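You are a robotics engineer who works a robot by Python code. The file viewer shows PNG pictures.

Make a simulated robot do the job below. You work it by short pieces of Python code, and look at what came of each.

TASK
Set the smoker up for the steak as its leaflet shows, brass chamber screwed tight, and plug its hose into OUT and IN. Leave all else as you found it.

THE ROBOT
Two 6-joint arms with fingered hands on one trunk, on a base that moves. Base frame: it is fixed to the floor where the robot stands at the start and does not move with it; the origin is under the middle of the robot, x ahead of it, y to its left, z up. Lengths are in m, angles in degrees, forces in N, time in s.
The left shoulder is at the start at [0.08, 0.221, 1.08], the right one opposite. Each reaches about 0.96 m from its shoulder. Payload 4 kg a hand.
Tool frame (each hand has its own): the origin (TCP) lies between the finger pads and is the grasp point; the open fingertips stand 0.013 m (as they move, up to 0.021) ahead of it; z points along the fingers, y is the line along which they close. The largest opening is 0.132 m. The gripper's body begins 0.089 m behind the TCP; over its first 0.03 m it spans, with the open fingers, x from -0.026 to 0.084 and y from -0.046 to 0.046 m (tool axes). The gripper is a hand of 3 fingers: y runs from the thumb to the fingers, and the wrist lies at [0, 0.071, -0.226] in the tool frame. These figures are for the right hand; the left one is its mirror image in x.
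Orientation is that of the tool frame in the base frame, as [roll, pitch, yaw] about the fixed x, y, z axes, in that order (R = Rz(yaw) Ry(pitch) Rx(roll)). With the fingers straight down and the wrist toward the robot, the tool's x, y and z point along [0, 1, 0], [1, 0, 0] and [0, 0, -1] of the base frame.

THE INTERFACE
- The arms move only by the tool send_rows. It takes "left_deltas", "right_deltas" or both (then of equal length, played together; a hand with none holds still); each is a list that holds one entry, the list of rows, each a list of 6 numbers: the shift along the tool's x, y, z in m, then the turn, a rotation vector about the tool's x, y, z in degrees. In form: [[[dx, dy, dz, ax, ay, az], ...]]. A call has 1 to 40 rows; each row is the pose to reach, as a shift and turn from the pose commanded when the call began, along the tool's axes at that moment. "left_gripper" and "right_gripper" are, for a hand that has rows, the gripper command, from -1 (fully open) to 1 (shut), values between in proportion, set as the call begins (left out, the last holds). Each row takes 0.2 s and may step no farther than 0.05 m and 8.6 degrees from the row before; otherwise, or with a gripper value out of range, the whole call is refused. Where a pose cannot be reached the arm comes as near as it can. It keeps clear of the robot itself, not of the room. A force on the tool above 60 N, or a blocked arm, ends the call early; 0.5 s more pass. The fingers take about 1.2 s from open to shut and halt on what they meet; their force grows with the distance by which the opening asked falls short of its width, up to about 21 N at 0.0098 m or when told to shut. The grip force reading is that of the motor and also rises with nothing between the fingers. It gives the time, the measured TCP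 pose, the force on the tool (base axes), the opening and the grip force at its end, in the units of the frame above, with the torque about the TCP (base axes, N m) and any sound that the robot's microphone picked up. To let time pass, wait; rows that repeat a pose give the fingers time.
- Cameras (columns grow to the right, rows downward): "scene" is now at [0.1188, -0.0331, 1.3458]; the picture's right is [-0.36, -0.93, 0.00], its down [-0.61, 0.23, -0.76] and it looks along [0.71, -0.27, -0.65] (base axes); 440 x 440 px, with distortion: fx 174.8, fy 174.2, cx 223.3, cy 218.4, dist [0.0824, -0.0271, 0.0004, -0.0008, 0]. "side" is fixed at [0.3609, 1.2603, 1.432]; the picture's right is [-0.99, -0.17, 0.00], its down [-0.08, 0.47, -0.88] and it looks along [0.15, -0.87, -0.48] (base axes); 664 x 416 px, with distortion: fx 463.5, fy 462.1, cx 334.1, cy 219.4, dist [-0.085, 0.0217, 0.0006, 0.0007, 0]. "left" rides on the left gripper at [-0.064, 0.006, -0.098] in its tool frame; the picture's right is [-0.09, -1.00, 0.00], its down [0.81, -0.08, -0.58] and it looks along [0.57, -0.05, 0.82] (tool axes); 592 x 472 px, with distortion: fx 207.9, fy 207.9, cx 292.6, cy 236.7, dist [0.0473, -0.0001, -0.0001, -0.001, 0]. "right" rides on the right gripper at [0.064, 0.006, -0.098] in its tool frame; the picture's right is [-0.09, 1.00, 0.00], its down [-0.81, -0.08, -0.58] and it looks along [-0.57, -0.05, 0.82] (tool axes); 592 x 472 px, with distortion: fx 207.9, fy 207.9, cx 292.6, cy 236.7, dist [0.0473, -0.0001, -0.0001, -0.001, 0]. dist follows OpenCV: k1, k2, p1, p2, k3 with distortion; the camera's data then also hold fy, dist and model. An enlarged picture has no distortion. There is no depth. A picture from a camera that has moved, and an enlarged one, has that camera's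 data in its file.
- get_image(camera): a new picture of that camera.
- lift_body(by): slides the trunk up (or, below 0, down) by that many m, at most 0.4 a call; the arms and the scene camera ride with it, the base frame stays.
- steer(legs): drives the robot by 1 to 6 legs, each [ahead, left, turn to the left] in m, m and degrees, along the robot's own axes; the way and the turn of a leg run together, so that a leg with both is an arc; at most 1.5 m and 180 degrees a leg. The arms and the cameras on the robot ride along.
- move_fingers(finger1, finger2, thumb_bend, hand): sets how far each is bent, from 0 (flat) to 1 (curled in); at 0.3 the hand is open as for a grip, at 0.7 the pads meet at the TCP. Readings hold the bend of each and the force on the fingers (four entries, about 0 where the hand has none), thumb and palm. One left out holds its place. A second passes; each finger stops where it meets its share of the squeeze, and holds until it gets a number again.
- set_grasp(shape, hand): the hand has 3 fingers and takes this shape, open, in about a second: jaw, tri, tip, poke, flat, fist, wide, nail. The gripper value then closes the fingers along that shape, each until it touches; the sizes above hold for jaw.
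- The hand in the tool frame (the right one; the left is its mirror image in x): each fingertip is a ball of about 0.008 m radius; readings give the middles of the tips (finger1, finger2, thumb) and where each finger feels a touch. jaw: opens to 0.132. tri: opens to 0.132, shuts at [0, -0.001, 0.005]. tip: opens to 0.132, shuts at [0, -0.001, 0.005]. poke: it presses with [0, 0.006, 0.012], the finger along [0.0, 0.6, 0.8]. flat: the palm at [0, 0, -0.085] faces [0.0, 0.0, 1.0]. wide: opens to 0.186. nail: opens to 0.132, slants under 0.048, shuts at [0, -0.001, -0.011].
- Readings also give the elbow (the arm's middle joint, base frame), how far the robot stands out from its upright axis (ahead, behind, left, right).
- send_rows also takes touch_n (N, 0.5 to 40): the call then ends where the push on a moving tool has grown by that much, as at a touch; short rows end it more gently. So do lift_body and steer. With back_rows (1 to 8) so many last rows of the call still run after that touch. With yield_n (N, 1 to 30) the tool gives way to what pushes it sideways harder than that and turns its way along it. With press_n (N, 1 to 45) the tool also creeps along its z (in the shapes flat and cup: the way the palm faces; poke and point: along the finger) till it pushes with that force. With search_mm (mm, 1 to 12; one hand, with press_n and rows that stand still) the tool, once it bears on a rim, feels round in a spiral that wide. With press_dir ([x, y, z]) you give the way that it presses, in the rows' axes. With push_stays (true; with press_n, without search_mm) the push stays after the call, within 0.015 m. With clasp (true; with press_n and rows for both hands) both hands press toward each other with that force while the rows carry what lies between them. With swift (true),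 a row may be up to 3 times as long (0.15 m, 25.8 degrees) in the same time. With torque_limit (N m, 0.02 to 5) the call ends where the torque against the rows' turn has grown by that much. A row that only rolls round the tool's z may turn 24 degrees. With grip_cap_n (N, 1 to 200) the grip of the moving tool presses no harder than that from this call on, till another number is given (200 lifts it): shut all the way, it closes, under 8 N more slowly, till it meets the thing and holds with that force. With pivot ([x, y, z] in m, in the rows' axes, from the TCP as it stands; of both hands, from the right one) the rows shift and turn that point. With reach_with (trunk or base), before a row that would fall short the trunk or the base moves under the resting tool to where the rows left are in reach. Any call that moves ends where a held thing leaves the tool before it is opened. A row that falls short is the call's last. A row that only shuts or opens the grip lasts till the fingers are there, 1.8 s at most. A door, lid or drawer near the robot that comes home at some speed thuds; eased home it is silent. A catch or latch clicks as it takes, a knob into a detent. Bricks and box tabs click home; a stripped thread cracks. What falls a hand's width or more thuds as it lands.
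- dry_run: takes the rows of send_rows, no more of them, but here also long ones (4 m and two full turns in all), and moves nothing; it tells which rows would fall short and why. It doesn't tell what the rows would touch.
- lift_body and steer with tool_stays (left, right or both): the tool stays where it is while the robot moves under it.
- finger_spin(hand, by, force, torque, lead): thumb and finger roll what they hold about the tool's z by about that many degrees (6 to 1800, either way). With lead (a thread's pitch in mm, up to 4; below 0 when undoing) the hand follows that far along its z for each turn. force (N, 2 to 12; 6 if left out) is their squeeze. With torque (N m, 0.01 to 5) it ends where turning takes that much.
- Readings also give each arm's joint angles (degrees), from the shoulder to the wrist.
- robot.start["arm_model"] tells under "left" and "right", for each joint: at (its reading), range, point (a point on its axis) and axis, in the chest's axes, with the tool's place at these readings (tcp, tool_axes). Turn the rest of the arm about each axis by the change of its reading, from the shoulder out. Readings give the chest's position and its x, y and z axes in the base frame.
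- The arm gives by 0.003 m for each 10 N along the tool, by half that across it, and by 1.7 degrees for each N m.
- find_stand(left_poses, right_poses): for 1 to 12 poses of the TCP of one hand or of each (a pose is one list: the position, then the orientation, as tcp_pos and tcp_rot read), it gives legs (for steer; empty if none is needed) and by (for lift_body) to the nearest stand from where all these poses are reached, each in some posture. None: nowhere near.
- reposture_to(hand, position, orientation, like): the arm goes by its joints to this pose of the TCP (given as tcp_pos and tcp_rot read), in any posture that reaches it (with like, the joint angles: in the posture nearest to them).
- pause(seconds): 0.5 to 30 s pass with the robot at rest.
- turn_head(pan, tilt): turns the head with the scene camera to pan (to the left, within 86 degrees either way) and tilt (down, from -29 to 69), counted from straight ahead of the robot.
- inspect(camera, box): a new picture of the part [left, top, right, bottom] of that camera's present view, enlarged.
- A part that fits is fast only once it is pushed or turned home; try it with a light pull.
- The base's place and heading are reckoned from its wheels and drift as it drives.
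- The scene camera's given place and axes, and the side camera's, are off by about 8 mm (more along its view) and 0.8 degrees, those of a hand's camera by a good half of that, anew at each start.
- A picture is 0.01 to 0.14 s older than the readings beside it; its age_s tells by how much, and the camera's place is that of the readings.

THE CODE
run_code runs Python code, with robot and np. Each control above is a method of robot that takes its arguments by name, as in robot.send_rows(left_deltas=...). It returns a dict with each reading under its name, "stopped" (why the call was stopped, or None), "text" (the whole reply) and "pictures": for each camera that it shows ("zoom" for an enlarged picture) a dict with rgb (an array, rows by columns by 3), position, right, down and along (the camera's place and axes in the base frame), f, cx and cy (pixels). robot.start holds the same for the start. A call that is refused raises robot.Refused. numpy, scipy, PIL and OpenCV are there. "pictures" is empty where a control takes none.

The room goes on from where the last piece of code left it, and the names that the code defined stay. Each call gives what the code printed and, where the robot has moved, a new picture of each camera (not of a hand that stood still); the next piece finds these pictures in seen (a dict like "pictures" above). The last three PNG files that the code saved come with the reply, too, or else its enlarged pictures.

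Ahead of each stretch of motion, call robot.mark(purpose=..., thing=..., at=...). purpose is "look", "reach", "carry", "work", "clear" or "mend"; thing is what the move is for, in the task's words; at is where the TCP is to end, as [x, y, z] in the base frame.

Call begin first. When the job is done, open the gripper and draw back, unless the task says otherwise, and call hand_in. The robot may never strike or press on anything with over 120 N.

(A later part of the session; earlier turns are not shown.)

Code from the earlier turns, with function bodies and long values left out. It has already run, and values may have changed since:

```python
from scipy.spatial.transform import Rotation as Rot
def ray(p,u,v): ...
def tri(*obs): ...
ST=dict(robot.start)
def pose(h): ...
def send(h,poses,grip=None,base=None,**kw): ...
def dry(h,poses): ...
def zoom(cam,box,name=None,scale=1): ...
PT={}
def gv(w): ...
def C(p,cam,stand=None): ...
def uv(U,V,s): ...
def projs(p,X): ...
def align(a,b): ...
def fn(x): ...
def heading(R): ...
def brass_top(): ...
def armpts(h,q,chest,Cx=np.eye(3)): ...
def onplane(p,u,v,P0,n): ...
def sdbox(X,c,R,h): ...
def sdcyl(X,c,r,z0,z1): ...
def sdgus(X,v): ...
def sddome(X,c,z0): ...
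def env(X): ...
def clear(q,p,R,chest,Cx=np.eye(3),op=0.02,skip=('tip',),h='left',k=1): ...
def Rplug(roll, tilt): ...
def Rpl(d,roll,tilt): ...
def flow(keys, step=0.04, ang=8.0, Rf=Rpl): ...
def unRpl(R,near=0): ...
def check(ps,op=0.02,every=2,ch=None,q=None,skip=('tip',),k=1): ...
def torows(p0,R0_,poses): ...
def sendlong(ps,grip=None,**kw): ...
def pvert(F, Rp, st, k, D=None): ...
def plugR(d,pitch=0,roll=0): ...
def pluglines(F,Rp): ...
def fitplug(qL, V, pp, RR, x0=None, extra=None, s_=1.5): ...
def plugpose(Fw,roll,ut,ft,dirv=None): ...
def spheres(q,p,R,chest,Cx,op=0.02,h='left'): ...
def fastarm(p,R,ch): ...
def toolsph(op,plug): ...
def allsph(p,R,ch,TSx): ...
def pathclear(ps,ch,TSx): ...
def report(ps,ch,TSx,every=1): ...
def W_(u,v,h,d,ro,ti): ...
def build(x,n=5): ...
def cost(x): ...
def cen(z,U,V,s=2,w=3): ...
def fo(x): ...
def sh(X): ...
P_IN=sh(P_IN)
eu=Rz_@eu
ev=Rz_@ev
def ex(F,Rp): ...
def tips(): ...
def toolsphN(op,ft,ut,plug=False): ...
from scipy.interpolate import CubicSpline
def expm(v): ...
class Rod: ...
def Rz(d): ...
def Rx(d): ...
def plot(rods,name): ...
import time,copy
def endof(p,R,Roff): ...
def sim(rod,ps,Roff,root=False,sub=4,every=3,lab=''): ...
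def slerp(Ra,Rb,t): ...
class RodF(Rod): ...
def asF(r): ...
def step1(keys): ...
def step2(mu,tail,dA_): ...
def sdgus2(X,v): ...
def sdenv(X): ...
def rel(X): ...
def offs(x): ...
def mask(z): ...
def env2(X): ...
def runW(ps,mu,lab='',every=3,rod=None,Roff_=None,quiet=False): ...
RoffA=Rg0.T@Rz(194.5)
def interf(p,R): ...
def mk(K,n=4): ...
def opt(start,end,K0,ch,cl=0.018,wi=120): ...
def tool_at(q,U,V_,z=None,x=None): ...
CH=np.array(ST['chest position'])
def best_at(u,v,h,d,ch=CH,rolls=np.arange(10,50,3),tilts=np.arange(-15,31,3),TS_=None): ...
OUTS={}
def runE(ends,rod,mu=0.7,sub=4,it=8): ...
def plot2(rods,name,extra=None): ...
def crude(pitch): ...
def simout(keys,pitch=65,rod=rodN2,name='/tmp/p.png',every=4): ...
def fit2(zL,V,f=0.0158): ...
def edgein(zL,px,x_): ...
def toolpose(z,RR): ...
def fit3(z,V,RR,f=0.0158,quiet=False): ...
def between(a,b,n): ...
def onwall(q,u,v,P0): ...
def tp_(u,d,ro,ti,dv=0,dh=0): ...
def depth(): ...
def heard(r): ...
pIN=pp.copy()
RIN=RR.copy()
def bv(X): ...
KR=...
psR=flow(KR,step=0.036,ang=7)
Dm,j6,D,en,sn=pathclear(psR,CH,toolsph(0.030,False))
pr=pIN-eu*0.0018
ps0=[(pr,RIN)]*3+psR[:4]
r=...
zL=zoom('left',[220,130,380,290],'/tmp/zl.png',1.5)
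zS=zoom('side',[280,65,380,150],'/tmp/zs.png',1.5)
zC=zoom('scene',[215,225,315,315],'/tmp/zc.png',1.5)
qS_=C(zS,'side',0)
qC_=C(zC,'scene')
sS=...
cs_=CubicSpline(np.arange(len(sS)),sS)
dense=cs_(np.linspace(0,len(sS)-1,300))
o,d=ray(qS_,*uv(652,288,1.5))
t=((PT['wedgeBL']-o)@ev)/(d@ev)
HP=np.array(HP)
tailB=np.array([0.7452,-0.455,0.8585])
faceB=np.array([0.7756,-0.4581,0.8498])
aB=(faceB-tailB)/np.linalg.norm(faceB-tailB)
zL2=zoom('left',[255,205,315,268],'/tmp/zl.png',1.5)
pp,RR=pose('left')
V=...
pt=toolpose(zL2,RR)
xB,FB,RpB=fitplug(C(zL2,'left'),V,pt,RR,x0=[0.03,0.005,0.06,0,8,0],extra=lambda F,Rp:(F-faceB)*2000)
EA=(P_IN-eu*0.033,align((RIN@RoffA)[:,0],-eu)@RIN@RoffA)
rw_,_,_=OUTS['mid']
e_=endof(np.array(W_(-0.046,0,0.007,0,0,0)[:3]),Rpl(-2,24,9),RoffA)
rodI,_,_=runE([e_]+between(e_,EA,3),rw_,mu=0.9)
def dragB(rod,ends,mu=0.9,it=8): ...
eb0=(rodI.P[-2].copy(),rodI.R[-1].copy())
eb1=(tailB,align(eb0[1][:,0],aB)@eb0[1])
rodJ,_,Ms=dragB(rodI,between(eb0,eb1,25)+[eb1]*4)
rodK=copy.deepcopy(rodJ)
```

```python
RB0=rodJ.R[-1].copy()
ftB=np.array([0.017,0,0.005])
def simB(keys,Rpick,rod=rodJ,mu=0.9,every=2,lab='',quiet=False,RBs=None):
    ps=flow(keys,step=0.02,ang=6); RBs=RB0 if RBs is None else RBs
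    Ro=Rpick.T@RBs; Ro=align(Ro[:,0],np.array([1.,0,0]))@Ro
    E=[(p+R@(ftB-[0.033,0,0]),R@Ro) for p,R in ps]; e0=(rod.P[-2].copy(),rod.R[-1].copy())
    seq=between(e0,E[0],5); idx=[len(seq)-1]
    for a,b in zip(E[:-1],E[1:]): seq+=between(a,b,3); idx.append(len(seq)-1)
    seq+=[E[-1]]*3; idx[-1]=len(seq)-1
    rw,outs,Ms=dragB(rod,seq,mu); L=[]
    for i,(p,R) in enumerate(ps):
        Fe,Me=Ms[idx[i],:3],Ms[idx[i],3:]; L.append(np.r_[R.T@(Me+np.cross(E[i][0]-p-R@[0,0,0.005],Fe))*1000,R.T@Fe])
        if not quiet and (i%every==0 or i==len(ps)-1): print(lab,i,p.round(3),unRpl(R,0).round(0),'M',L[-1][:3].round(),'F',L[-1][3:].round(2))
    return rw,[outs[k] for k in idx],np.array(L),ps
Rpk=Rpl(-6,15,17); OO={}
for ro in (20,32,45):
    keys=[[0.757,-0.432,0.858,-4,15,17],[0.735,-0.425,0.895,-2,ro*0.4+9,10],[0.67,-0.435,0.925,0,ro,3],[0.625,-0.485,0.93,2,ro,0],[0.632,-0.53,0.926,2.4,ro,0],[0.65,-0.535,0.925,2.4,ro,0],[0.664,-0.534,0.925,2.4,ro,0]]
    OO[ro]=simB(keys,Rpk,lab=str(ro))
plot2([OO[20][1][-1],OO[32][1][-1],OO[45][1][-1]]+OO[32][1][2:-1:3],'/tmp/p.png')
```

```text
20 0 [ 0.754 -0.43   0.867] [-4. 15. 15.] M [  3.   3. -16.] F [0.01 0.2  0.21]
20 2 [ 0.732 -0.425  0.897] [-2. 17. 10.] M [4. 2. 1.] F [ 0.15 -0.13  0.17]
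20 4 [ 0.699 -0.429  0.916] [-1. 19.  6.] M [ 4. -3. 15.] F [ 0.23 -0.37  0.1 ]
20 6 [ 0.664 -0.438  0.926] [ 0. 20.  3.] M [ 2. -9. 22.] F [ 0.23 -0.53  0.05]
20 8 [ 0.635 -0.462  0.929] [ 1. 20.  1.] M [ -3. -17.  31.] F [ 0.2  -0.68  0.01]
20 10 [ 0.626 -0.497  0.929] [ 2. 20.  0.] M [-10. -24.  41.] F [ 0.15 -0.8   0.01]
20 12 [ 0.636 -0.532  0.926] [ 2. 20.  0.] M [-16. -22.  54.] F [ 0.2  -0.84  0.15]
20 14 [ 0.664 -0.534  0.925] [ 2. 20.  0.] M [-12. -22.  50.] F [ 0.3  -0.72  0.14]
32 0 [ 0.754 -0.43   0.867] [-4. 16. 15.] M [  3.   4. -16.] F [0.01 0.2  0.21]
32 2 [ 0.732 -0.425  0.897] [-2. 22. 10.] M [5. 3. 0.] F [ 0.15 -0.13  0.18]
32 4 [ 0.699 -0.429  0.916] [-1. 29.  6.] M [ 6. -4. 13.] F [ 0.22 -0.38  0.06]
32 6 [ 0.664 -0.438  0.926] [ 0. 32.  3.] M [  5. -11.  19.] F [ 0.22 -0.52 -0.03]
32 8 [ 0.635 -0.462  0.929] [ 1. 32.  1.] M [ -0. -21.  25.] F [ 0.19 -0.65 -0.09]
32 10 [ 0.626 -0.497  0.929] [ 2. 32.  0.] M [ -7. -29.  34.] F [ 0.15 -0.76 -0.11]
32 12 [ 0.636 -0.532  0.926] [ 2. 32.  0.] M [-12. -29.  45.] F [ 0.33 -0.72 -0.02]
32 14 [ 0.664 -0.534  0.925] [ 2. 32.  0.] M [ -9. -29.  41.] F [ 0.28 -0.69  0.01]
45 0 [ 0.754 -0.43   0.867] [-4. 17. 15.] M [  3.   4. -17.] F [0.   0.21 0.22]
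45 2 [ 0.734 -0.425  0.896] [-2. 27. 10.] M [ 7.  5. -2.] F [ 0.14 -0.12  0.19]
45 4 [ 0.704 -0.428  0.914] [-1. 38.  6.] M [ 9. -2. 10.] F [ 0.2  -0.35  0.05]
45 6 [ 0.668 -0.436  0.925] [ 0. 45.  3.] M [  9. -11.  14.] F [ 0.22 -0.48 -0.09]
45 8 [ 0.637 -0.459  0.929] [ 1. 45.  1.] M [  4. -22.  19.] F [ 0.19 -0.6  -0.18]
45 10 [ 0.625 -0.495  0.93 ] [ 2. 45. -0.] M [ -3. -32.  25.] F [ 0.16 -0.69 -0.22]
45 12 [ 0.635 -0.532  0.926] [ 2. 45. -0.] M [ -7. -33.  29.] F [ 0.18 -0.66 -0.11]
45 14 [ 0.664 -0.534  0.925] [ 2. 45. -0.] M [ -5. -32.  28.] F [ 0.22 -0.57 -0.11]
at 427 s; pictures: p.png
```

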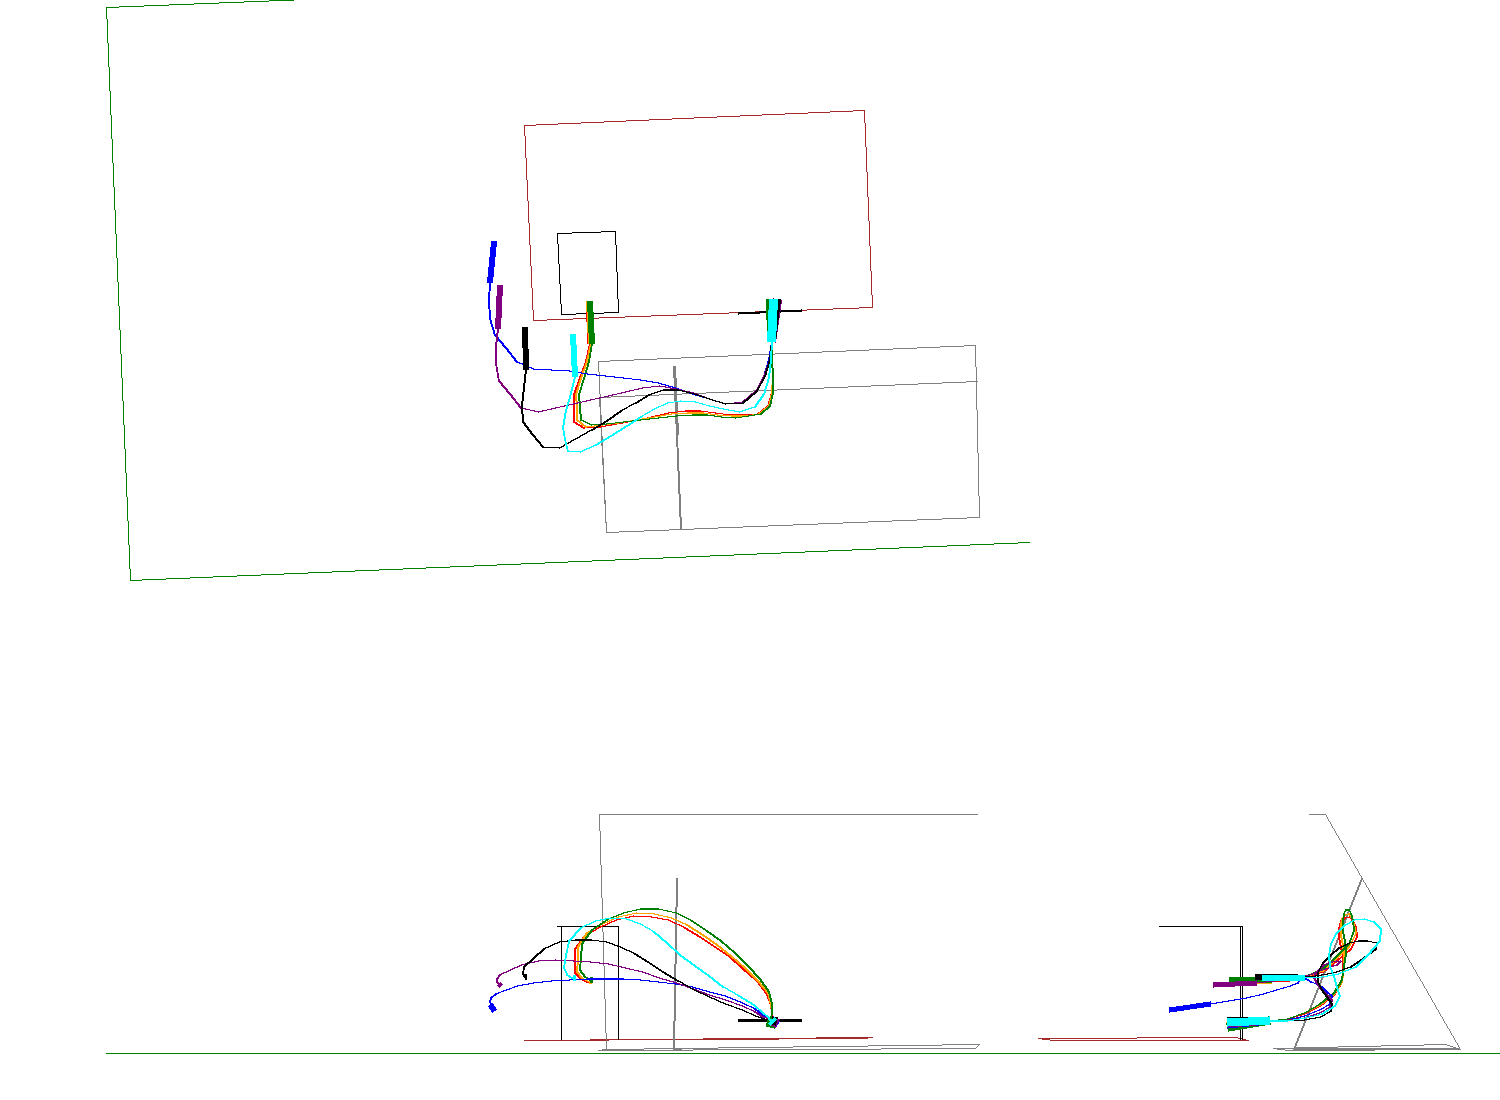

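```python
e0=(rodJ.P[-2].copy(),rodJ.R[-1].copy())
for dx,dy,dyaw in ((0,0.03,5),(-0.01,0.04,8),(-0.02,0.05,12),(-0.04,0.05,12),(0.0,0.05,12)):
    e1=(e0[0]+[dx,dy,0],Rot.from_euler('z',dyaw,degrees=True).as_matrix()@e0[1])
    rw,_,Ms=dragB(rodJ,between(e0,e1,8)+[e1]*2); o=[]
    for mu in (0.4,0.9):
        r2=copy.deepcopy(rw); r2.mu=mu
        for _ in range(8): r2.solve(EA[0],EA[1],it=8)
        a_=r2.R[-1][:,0]; o.append((bv(r2.P[-2]+a_*0.033).round(3).tolist(),'head',round(np.degrees(np.arctan2(a_[1],a_[0]))),'pitch',round(np.degrees(np.arcsin(-a_[2]))),'roll',round(np.degrees(np.arcsin(-r2.R[-1][2,1])))))
    print((dx,dy,dyaw),Ms[-1].round(3),o)
print('now roll',np.degrees(np.arcsin(-RB0[2,1])))
```

```text
(0, 0.03, 5) [-0.101 -0.247 -0.133  0.005  0.002  0.007] [([0.115, 0.021, 0.848], 'head', -6, 'pitch', 5, 'roll', 13), ([0.114, 0.021, 0.847], 'head', -6, 'pitch', 9, 'roll', 11)]
(-0.01, 0.04, 8) [-0.092 -0.28  -0.13   0.005  0.002  0.009] [([0.108, 0.034, 0.848], 'head', -3, 'pitch', 5, 'roll', 13), ([0.106, 0.034, 0.847], 'head', -2, 'pitch', 10, 'roll', 10)]
(-0.02, 0.05, 12) [-0.086 -0.312 -0.129  0.006  0.003  0.009] [([0.1, 0.046, 0.848], 'head', 2, 'pitch', 6, 'roll', 12), ([0.099, 0.046, 0.847], 'head', 2, 'pitch', 9, 'roll', 10)]
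(-0.04, 0.05, 12) [-0.03  -0.283 -0.123  0.005  0.005  0.011] [([0.086, 0.046, 0.847], 'head', 2, 'pitch', 14, 'roll', 9), ([0.084, 0.046, 0.847], 'head', 2, 'pitch', 14, 'roll', 9)]
(0.0, 0.05, 12) [-0.126 -0.318 -0.153  0.006 -0.     0.008] [([0.117, 0.045, 0.848], 'head', 1, 'pitch', 0, 'roll', 12), ([0.116, 0.046, 0.848], 'head', 3, 'pitch', 1, 'roll', 13)]
now roll 12.181922769234113
at 427 s; pictures: none, as the robot has not moved
```

```python
hp=np.array([0.7105,-0.4533,0.8668])
for ro in (20,25,30):
    Rh=Rpl(1,ro,17); ph=hp-Rh@np.array([0,0,0.0045]); report([(ph,Rh)],CH,toolsph(0.022,False))
    print([bv(ph+Rh@np.array(t_)) for t_ in ([-0.012,0.019,0.005],[0.012,0.019,0.005],[0,-0.019,0.004])])
qL=C(zL,'left'); print('hand px',((projs(qL,[HP[0],HP[1],hp,tailB])+.5)*1.5-.5).round())
sH=np.array([(369,400),(369,300),(363,220),(349,150),(322,75),(290,25),(268,0)],float); qS_=C(zS,'side',0)
for h_ in sH:
    best=min((tri((qS_,*uv(*d,1.5)),(qL,*uv(*h_,1.5))) for d in dense[:150]),key=lambda t:t[1][0]); print(best)
```

```text
0 [ 0.04   0.283 -0.006] [ 1. 20. 17.] j6 100 D 0.626 [('table', 'finger', 0.006), ('smoker', 'finger', 0.006), ('brass', 'finger', 0.044)]
[array([0.0259, 0.0009, 0.8761]), array([ 0.0488, -0.002 ,  0.8696]), array([0.0385, 0.0355, 0.8608])]
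0 [ 0.04   0.283 -0.006] [ 1. 25. 17.] j6 97 D 0.621 [('table', 'finger', 0.004), ('smoker', 'finger', 0.01), ('brass', 'finger', 0.049)]
[array([0.0259, 0.0018, 0.8776]), array([ 0.0488, -0.0017,  0.8712]), array([0.0385, 0.0349, 0.8592])]
0 [ 0.04   0.283 -0.006] [ 1. 30. 17.] j6 94 D 0.618 [('table', 'finger', 0.003), ('smoker', 'finger', 0.015), ('brass', 'finger', 0.055)]
[array([0.0259, 0.0028, 0.8789]), array([ 0.0488, -0.0012,  0.8728]), array([0.0385, 0.0342, 0.8577])]
hand px [[350. 179.]
 [247. -33.]
 [352. 202.]
 [371. 398.]]
(array([ 0.7444, -0.4551,  0.8593]), [0.0009, 0.0009])
(array([ 0.727 , -0.4531,  0.862 ]), [0.0001, 0.0001])
(array([ 0.7134, -0.4517,  0.8663]), [0.0001, 0.0001])
(array([ 0.7025, -0.4516,  0.871 ]), [0.0, 0.0])
(array([ 0.6924, -0.453 ,  0.8761]), [0.0001, 0.0001])
(array([ 0.6859, -0.4556,  0.8799]), [0.0001, 0.0001])
(array([ 0.683 , -0.4578,  0.8814]), [0.0001, 0.0001])
at 427 s; pictures: none, as the robot has not moved
```

```python
pp,RR=pose('left'); hp=np.array([0.7125,-0.452,0.8667]); Rh=Rpl(-2,24,18); ph=hp-Rh@np.array([0,0,0.0045])
ps=flow([[*pp,*unRpl(RR,0)],[*(ph-Rh[:,2]*0.018),-3,23,17],[*ph,-2,24,18]],step=0.014,ang=5); Dm,j6,D,en,sn=pathclear(ps,CH,toolsph(0.024,False)); print(Dm.min(2).min(0).round(3)); dry('left',ps)
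robot.mark(purpose='reach',thing='hose behind the plug for OUT, to draw it off the board',at=ph.round(4).tolist())
r=send('left',ps,grip=gv(0.022),touch_n=4); tips()
zL=zoom('left',[235,170,355,300],'/tmp/zl.png',1.5); zS=zoom('side',[282,105,338,140],'/tmp/zs.png',2)
```

```text
[0.022 0.018 0.014 0.01  0.004]
every row is in reach
left fingertips at the last pose, as now bent (base frame): [[0.7, -0.472, 0.879], [0.723, -0.476, 0.872], [0.713, -0.431, 0.858]]
t 429.1 stop None | left p [0.7148, -0.4522, 0.8691] r [155.3, 16.4, -9.5] F [-0.3, 0.2, 0.4] T [-0.01, 0.03, 0.01] open 0.0204 grip 0.1 q [-28.8, 7.1, 0.0, 70.4, -9.2, -97.7, -72.1]
[0.0, 0.0, 0.0, 0.1, 0.0, 0.0]
[-0.0118, 0.0193, 0.0059] [ 0.0027 -0.0111 -0.0011]
[0.012, 0.0192, 0.0059] [-0.0004 -0.0111 -0.0022]
[-0.0005, -0.0202, 0.0042] [ 0.0006  0.011  -0.0004]
at 429 s; pictures: scene, left, side, zl.png, zs.png
```

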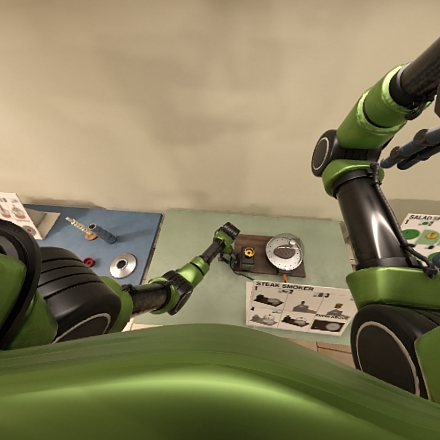

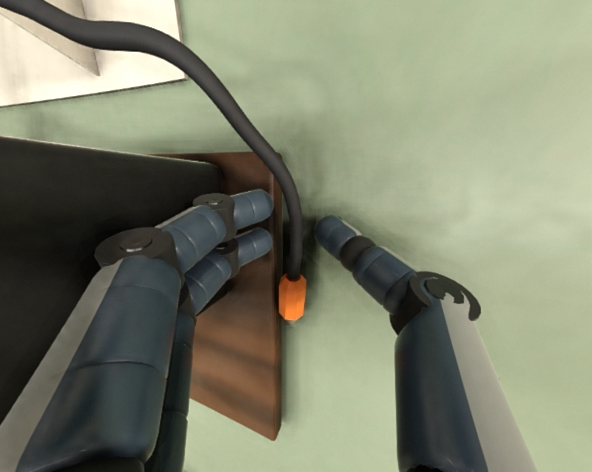

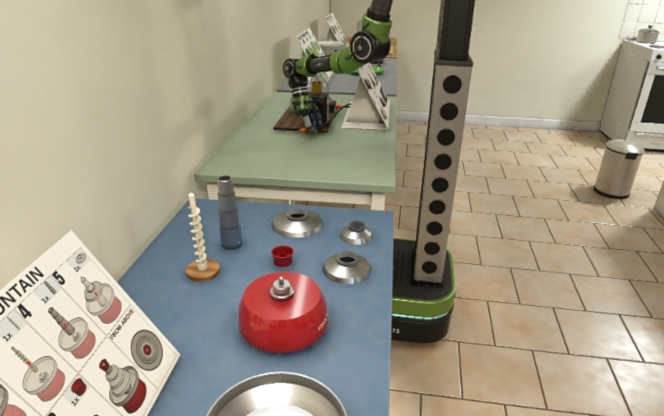

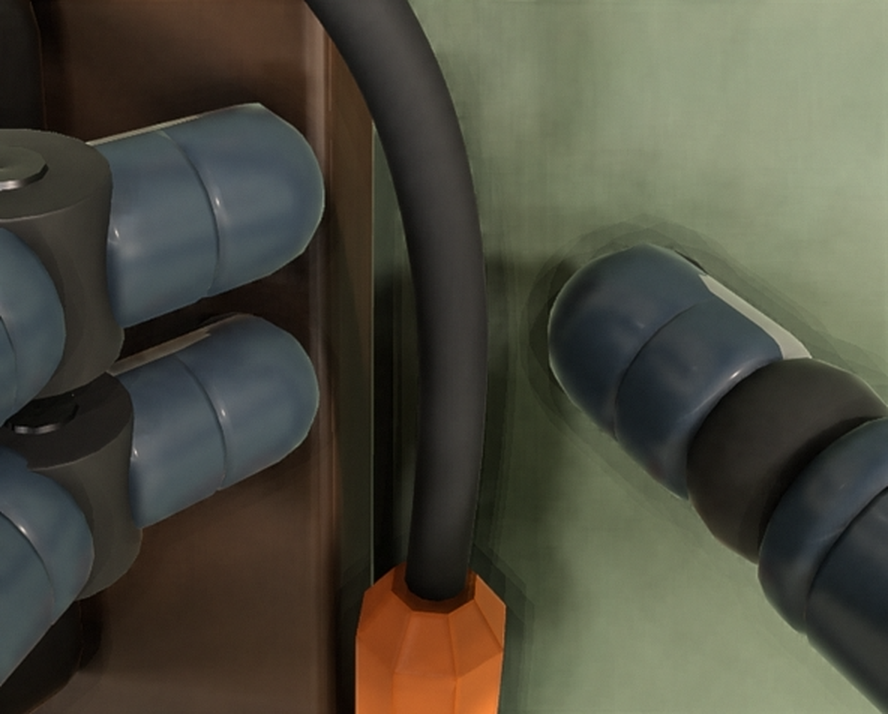

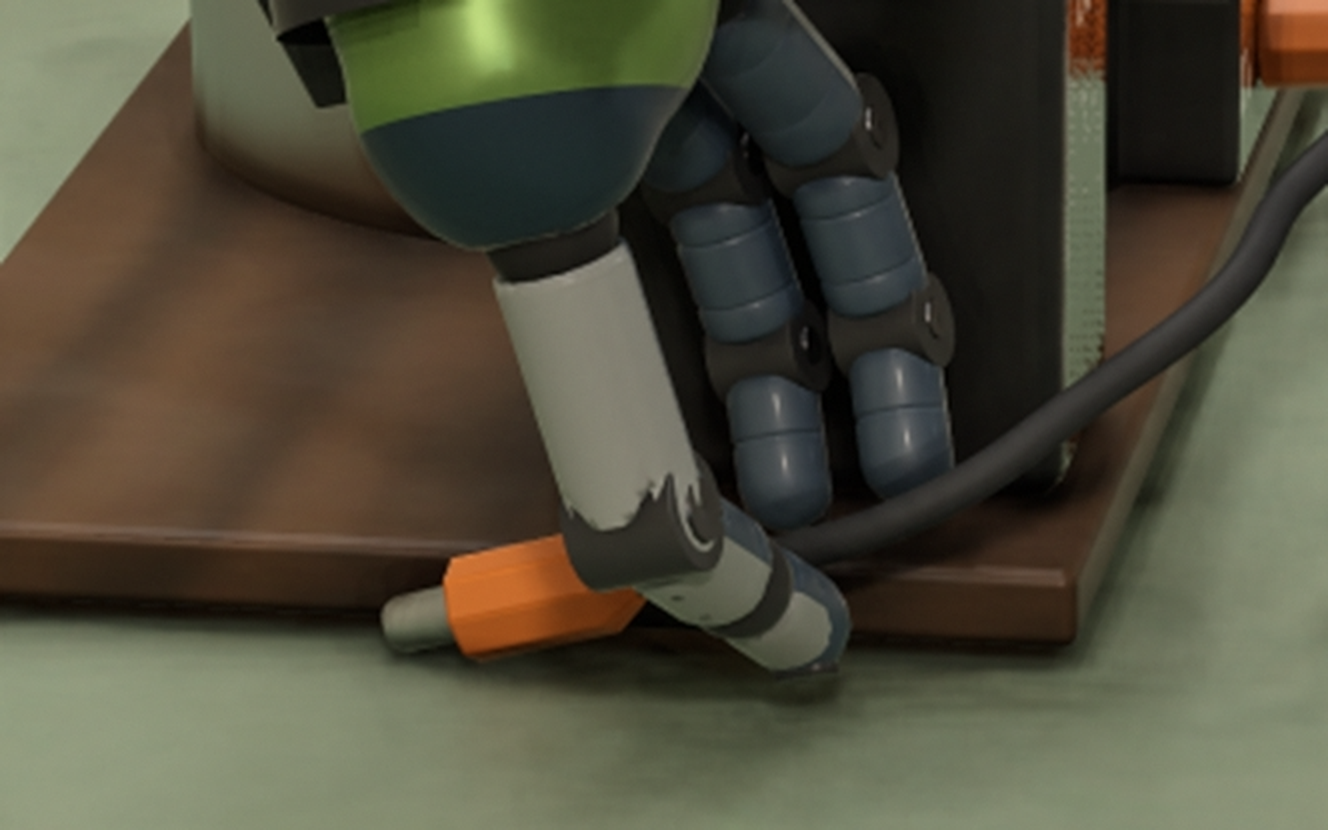

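```python
r=send('left',[(ph,Rh)],base=(ph,Rh),grip=1,grip_cap_n=3.5); tips()
pd=ph+np.array([-0.036,0.046,0.0]); 
ps=flow([[*ph,-2,24,18],[*(ph+[-0.004,0.012,0.005]),-1,23.5,17.5],[*(ph+[-0.024,0.036,0.005]),1,22.5,17.5],[*pd,3,22,18]],step=0.016,ang=5)
if ST['left_finger forces'][4]>1.0:
    robot.mark(purpose='carry',thing='hose plug for OUT, off the board so that the fingers fit round it',at=pd.round(4).tolist())
    r=send('left',ps,base=(ph,Rh)); tips(); print(heard(r))
zL=zoom('left',[235,200,355,340],'/tmp/zl.png',1.5); zS=zoom('side',[285,108,345,145],'/tmp/zs.png',2)
```

```text
t 430.3 stop None | left p [0.7149, -0.4532, 0.8723] r [155.1, 16.3, -9.7] F [-1.1, -1.9, 6.7] T [-0.15, -0.04, 0.01] open 0.0001 grip 3.7 q [-28.7, 7.0, 0.0, 70.9, -9.0, -97.8, -72.3]
[0.1, 6.5, 0.1, 0.1, 0.1, 0.1]
[-0.0117, 0.0098, 0.0068] None
[0.0122, 0.0115, 0.0085] [ 0.0036 -0.0009  0.0085]
[-0.0001, -0.0112, 0.006] None
at 431 s; pictures: scene, left, side, zl.png, zs.png
```

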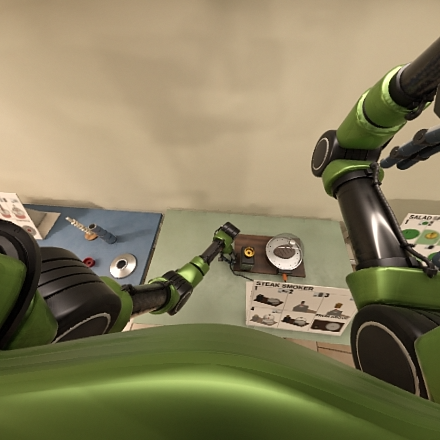

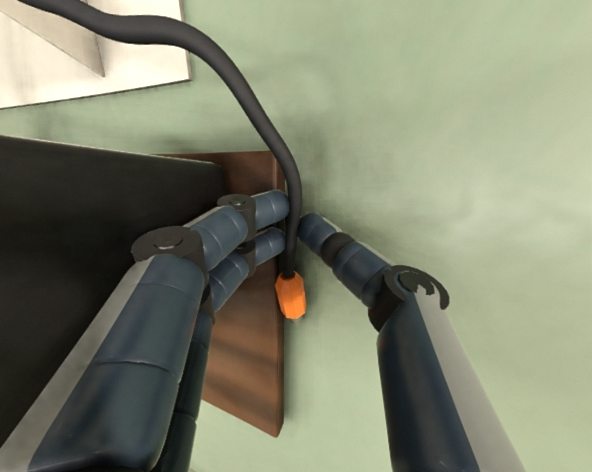

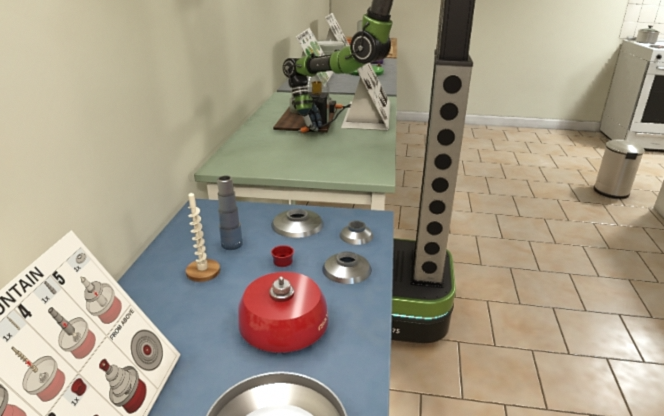

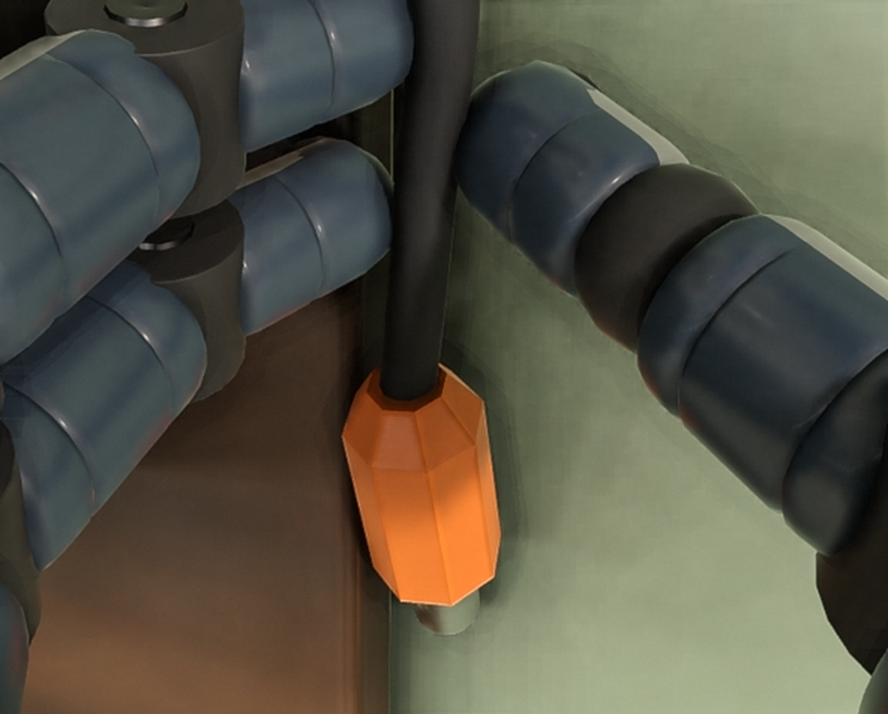

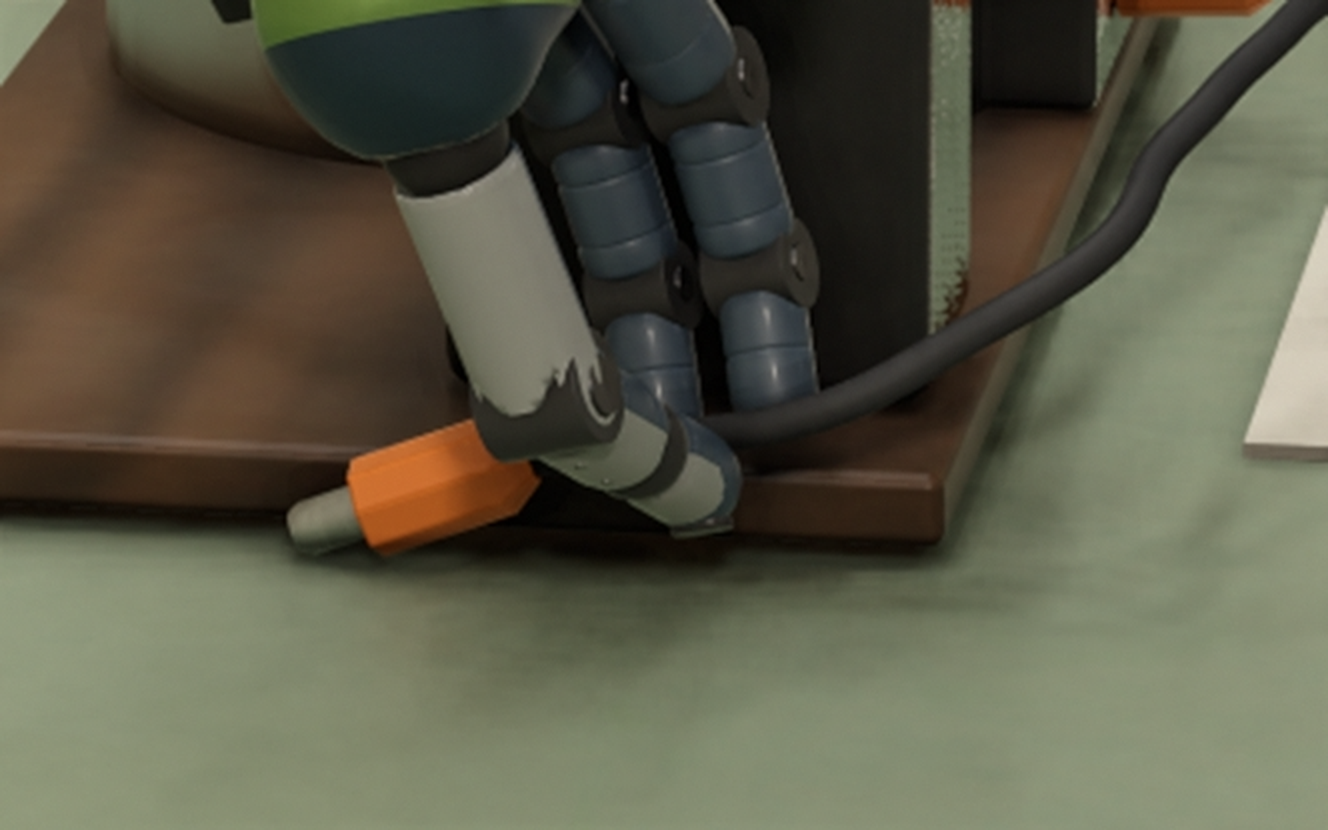

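```python
robot.mark(purpose='carry',thing='hose plug for OUT, off the board so that the fingers fit round it',at=pd.round(4).tolist())
p1_=ph+np.array([-0.002,0.007,0.006]); R1_=Rpl(-1,23.5,17.5)
r=send('left',[(ph+[0,0.001,0.004],Rh),(p1_,R1_)],base=(ph,Rh)); tips(); print(heard(r))
zL=zoom('left',[235,190,355,330],'/tmp/zl.png',1.5); zS=zoom('side',[285,108,345,145],'/tmp/zs.png',2)
```

```text
t 431.4 stop None | left p [0.7111, -0.443, 0.877] r [155.8, 16.1, -8.2] F [-0.3, -0.9, -0.3] T [-0.02, 0.01, 0.01] open 0.0001 grip 2.8 q [-28.2, 5.3, 0.0, 74.1, -9.6, -99.5, -71.8]
[0.0, 0.1, 0.1, 0.1, 0.0, 0.0]
[-0.0117, 0.0098, 0.0068] None
[0.0112, 0.0099, 0.007] [0.0046 0.0007 0.01  ]
[-0.0001, -0.0112, 0.006] None
[]
at 431 s; pictures: scene, left, side, zl.png, zs.png
```

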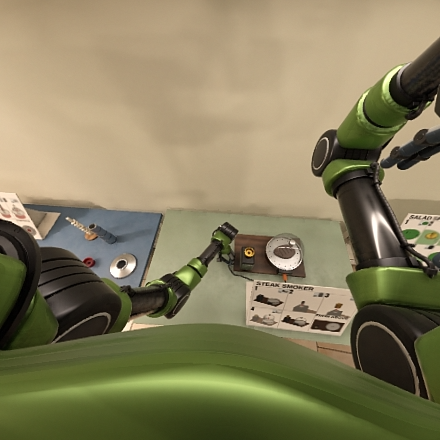

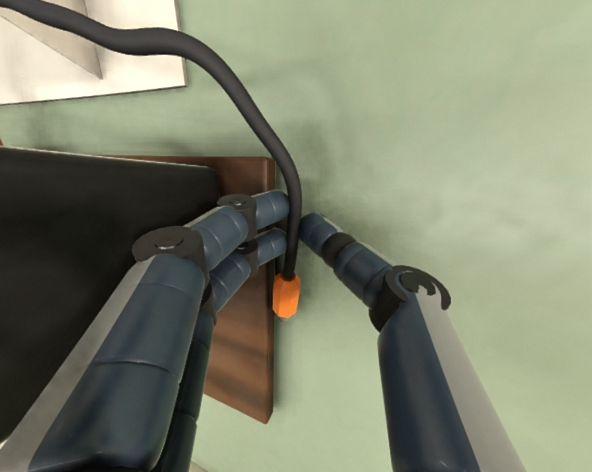

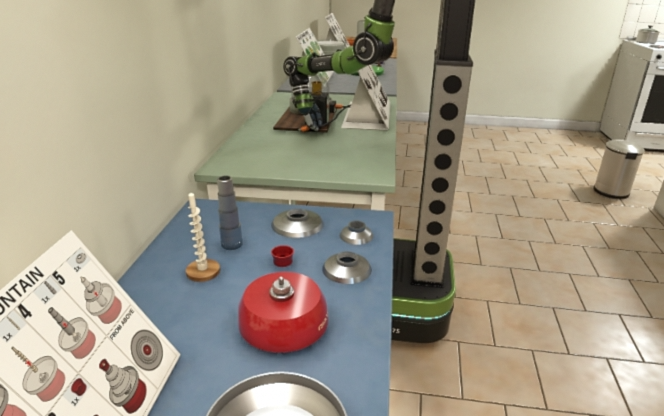

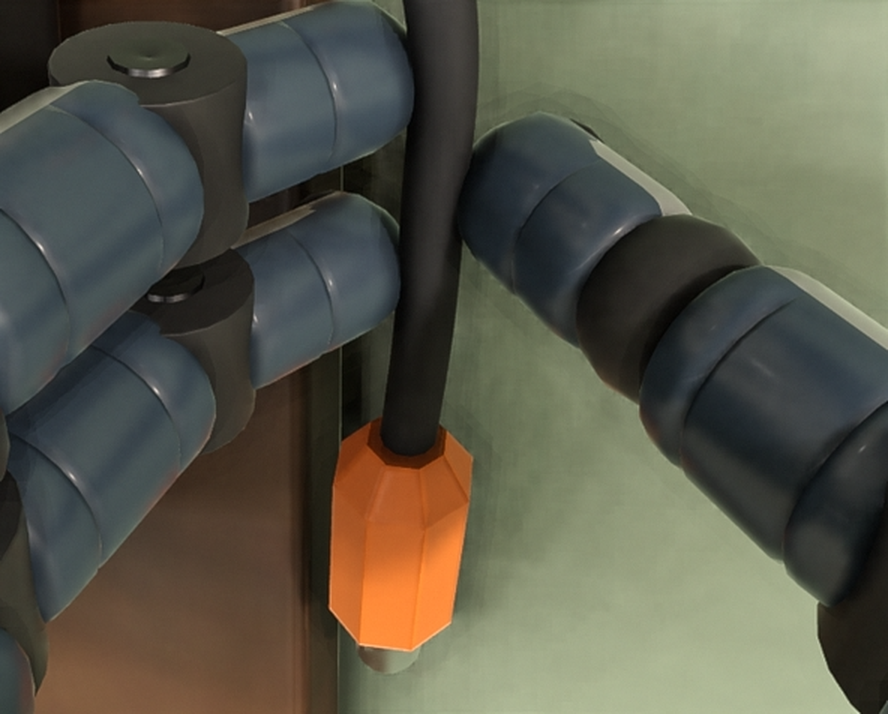

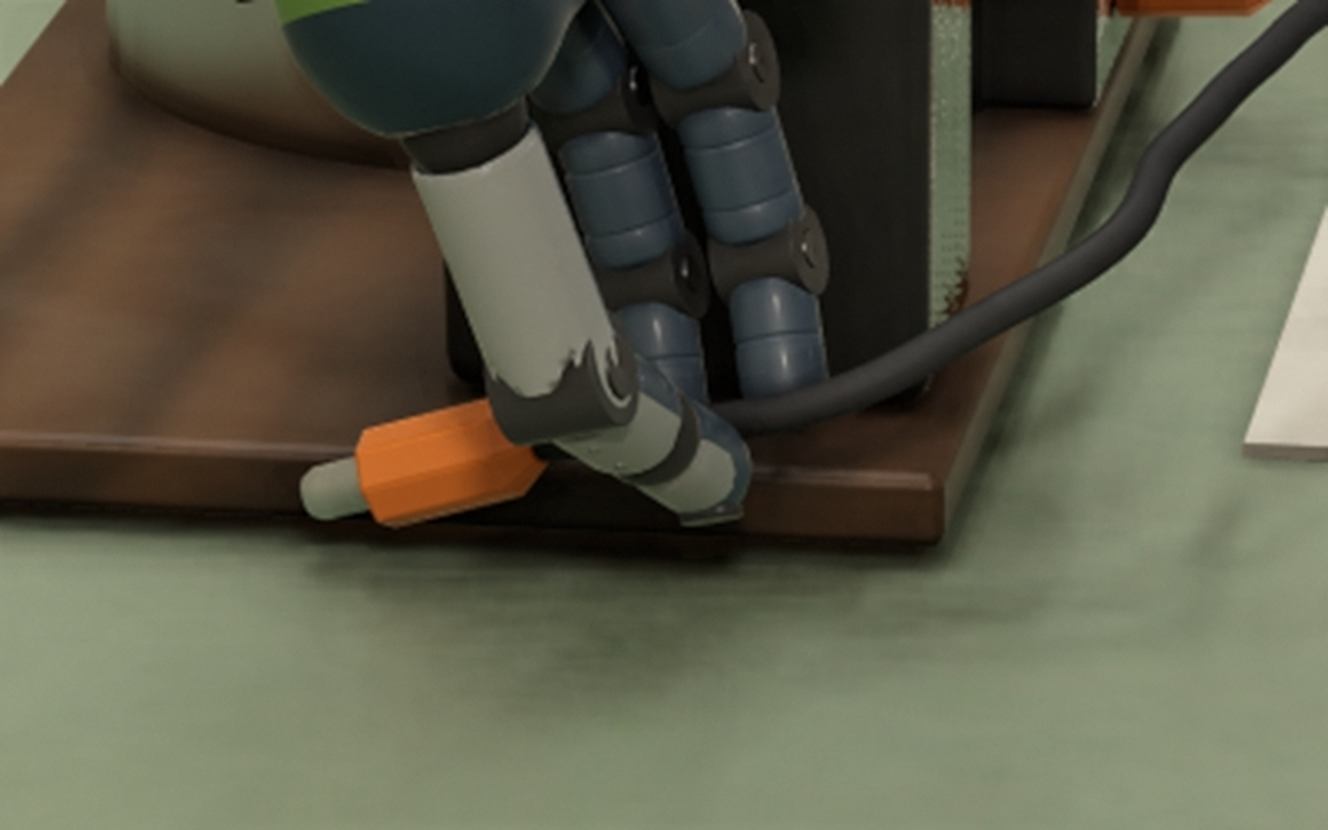

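```python
pd=ph+np.array([-0.036,0.046,-0.0005]); Rd=Rpl(3,21,19)
ps=flow([[*p1_,-1,23.5,17.5],[*(ph+[-0.022,0.034,0.006]),1.5,22,18],[*pd,3,21,19]],step=0.016,ang=5)
r=send('left',ps,base=(p1_,R1_)); print(heard(r))
pv=np.array([0.716,-0.409,0.882])
robot.mark(purpose='reach',thing='hose plug for OUT',at=pv.round(4).tolist())
ps=[(pd,Rd)]*2+flow([[*pd,3,21,19],[0.692,-0.406,0.884,3,18,18],[*pv,2,14,16]],step=0.016,ang=5)
r=send('left',ps,base=(pd,Rd),grip=gv(0.034)); print(heard(r)); pcmd,Rcmd=ps[-1]
zL=zoom('left',[240,170,350,290],'/tmp/zl.png',1.5); zS=zoom('side',[285,112,345,149],'/tmp/zs.png',2)
```

```text
t 432.9 stop None | left p [0.6766, -0.404, 0.8703] r [158.3, 17.8, -3.8] F [-0.5, -0.8, -0.2] T [0.06, -0.03, 0.07] open 0.0001 grip 2.6 q [-25.6, -1.1, 0.0, 80.0, -10.7, -101.8, -70.8]
[]
t 435.3 stop None | left p [0.717, -0.4092, 0.8818] r [165.5, 15.7, -1.9] F [-0.4, 0.6, -1.1] T [0.04, -0.02, 0.0] open 0.0341 grip 0.1 q [-28.1, 4.8, 0.0, 75.7, -16.8, -105.0, -67.9]
[]
at 435 s; pictures: scene, left, side, zl.png, zs.png
```

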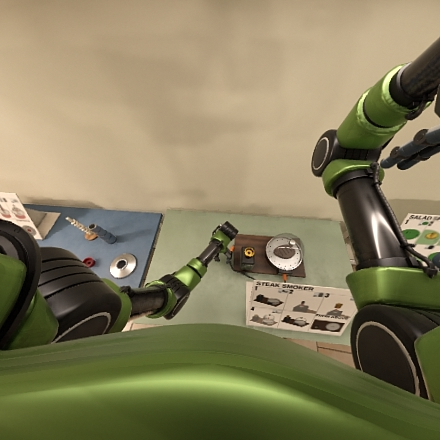

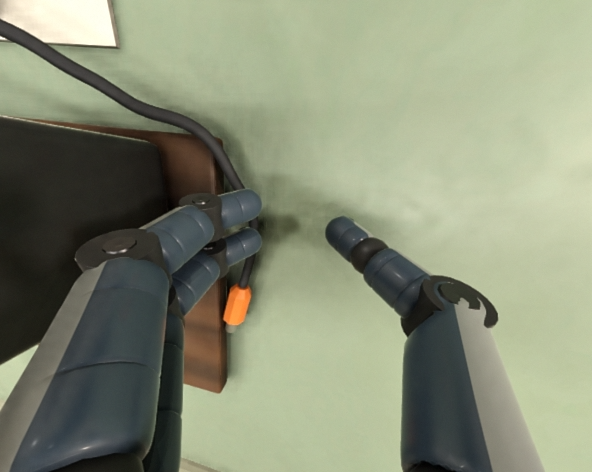

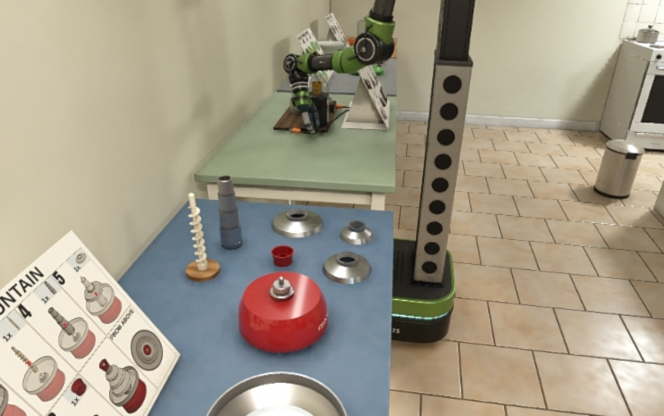

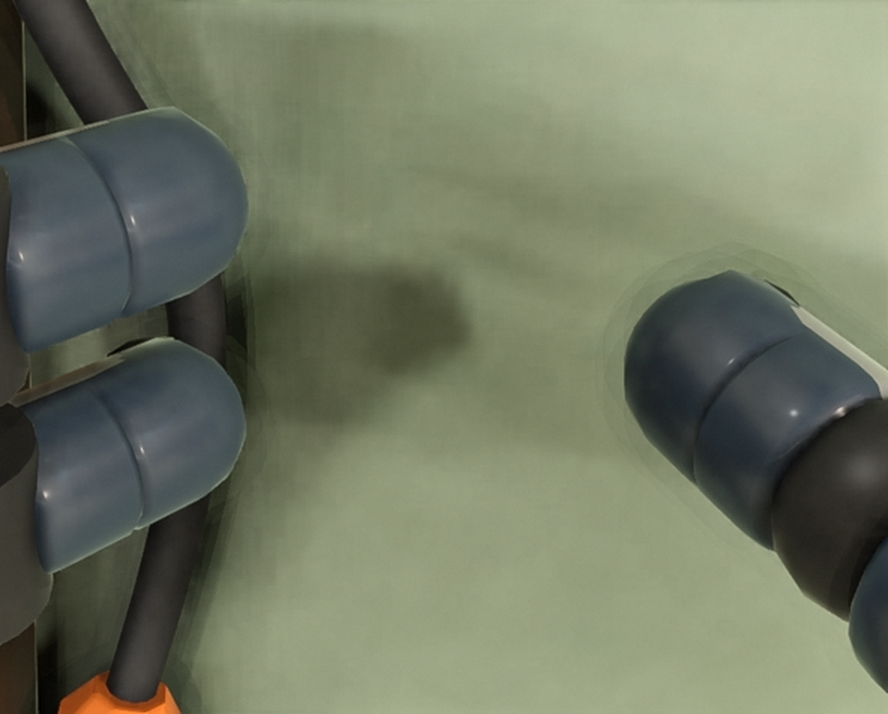

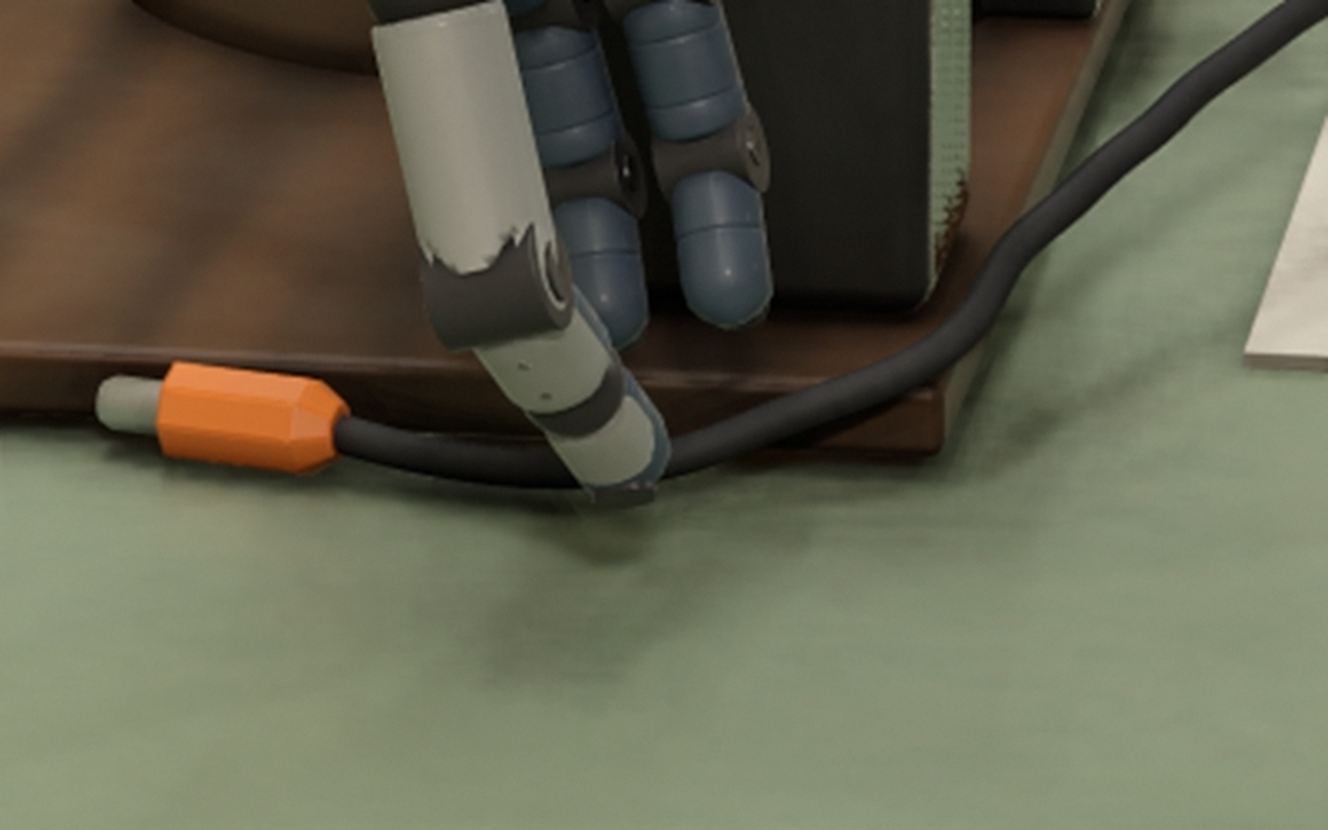

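```python
pp,RR=pose('left')
zL=zoom('left',[190,130,330,350],'/tmp/zl.png',1.5); zL2=zoom('left',[205,275,275,345],'/tmp/zl2.png',1.5); zC=zoom('scene',[215,232,265,282],'/tmp/zc.png',2)
```

```text
at 435 s; pictures: zl.png, zl2.png, zc.png
```

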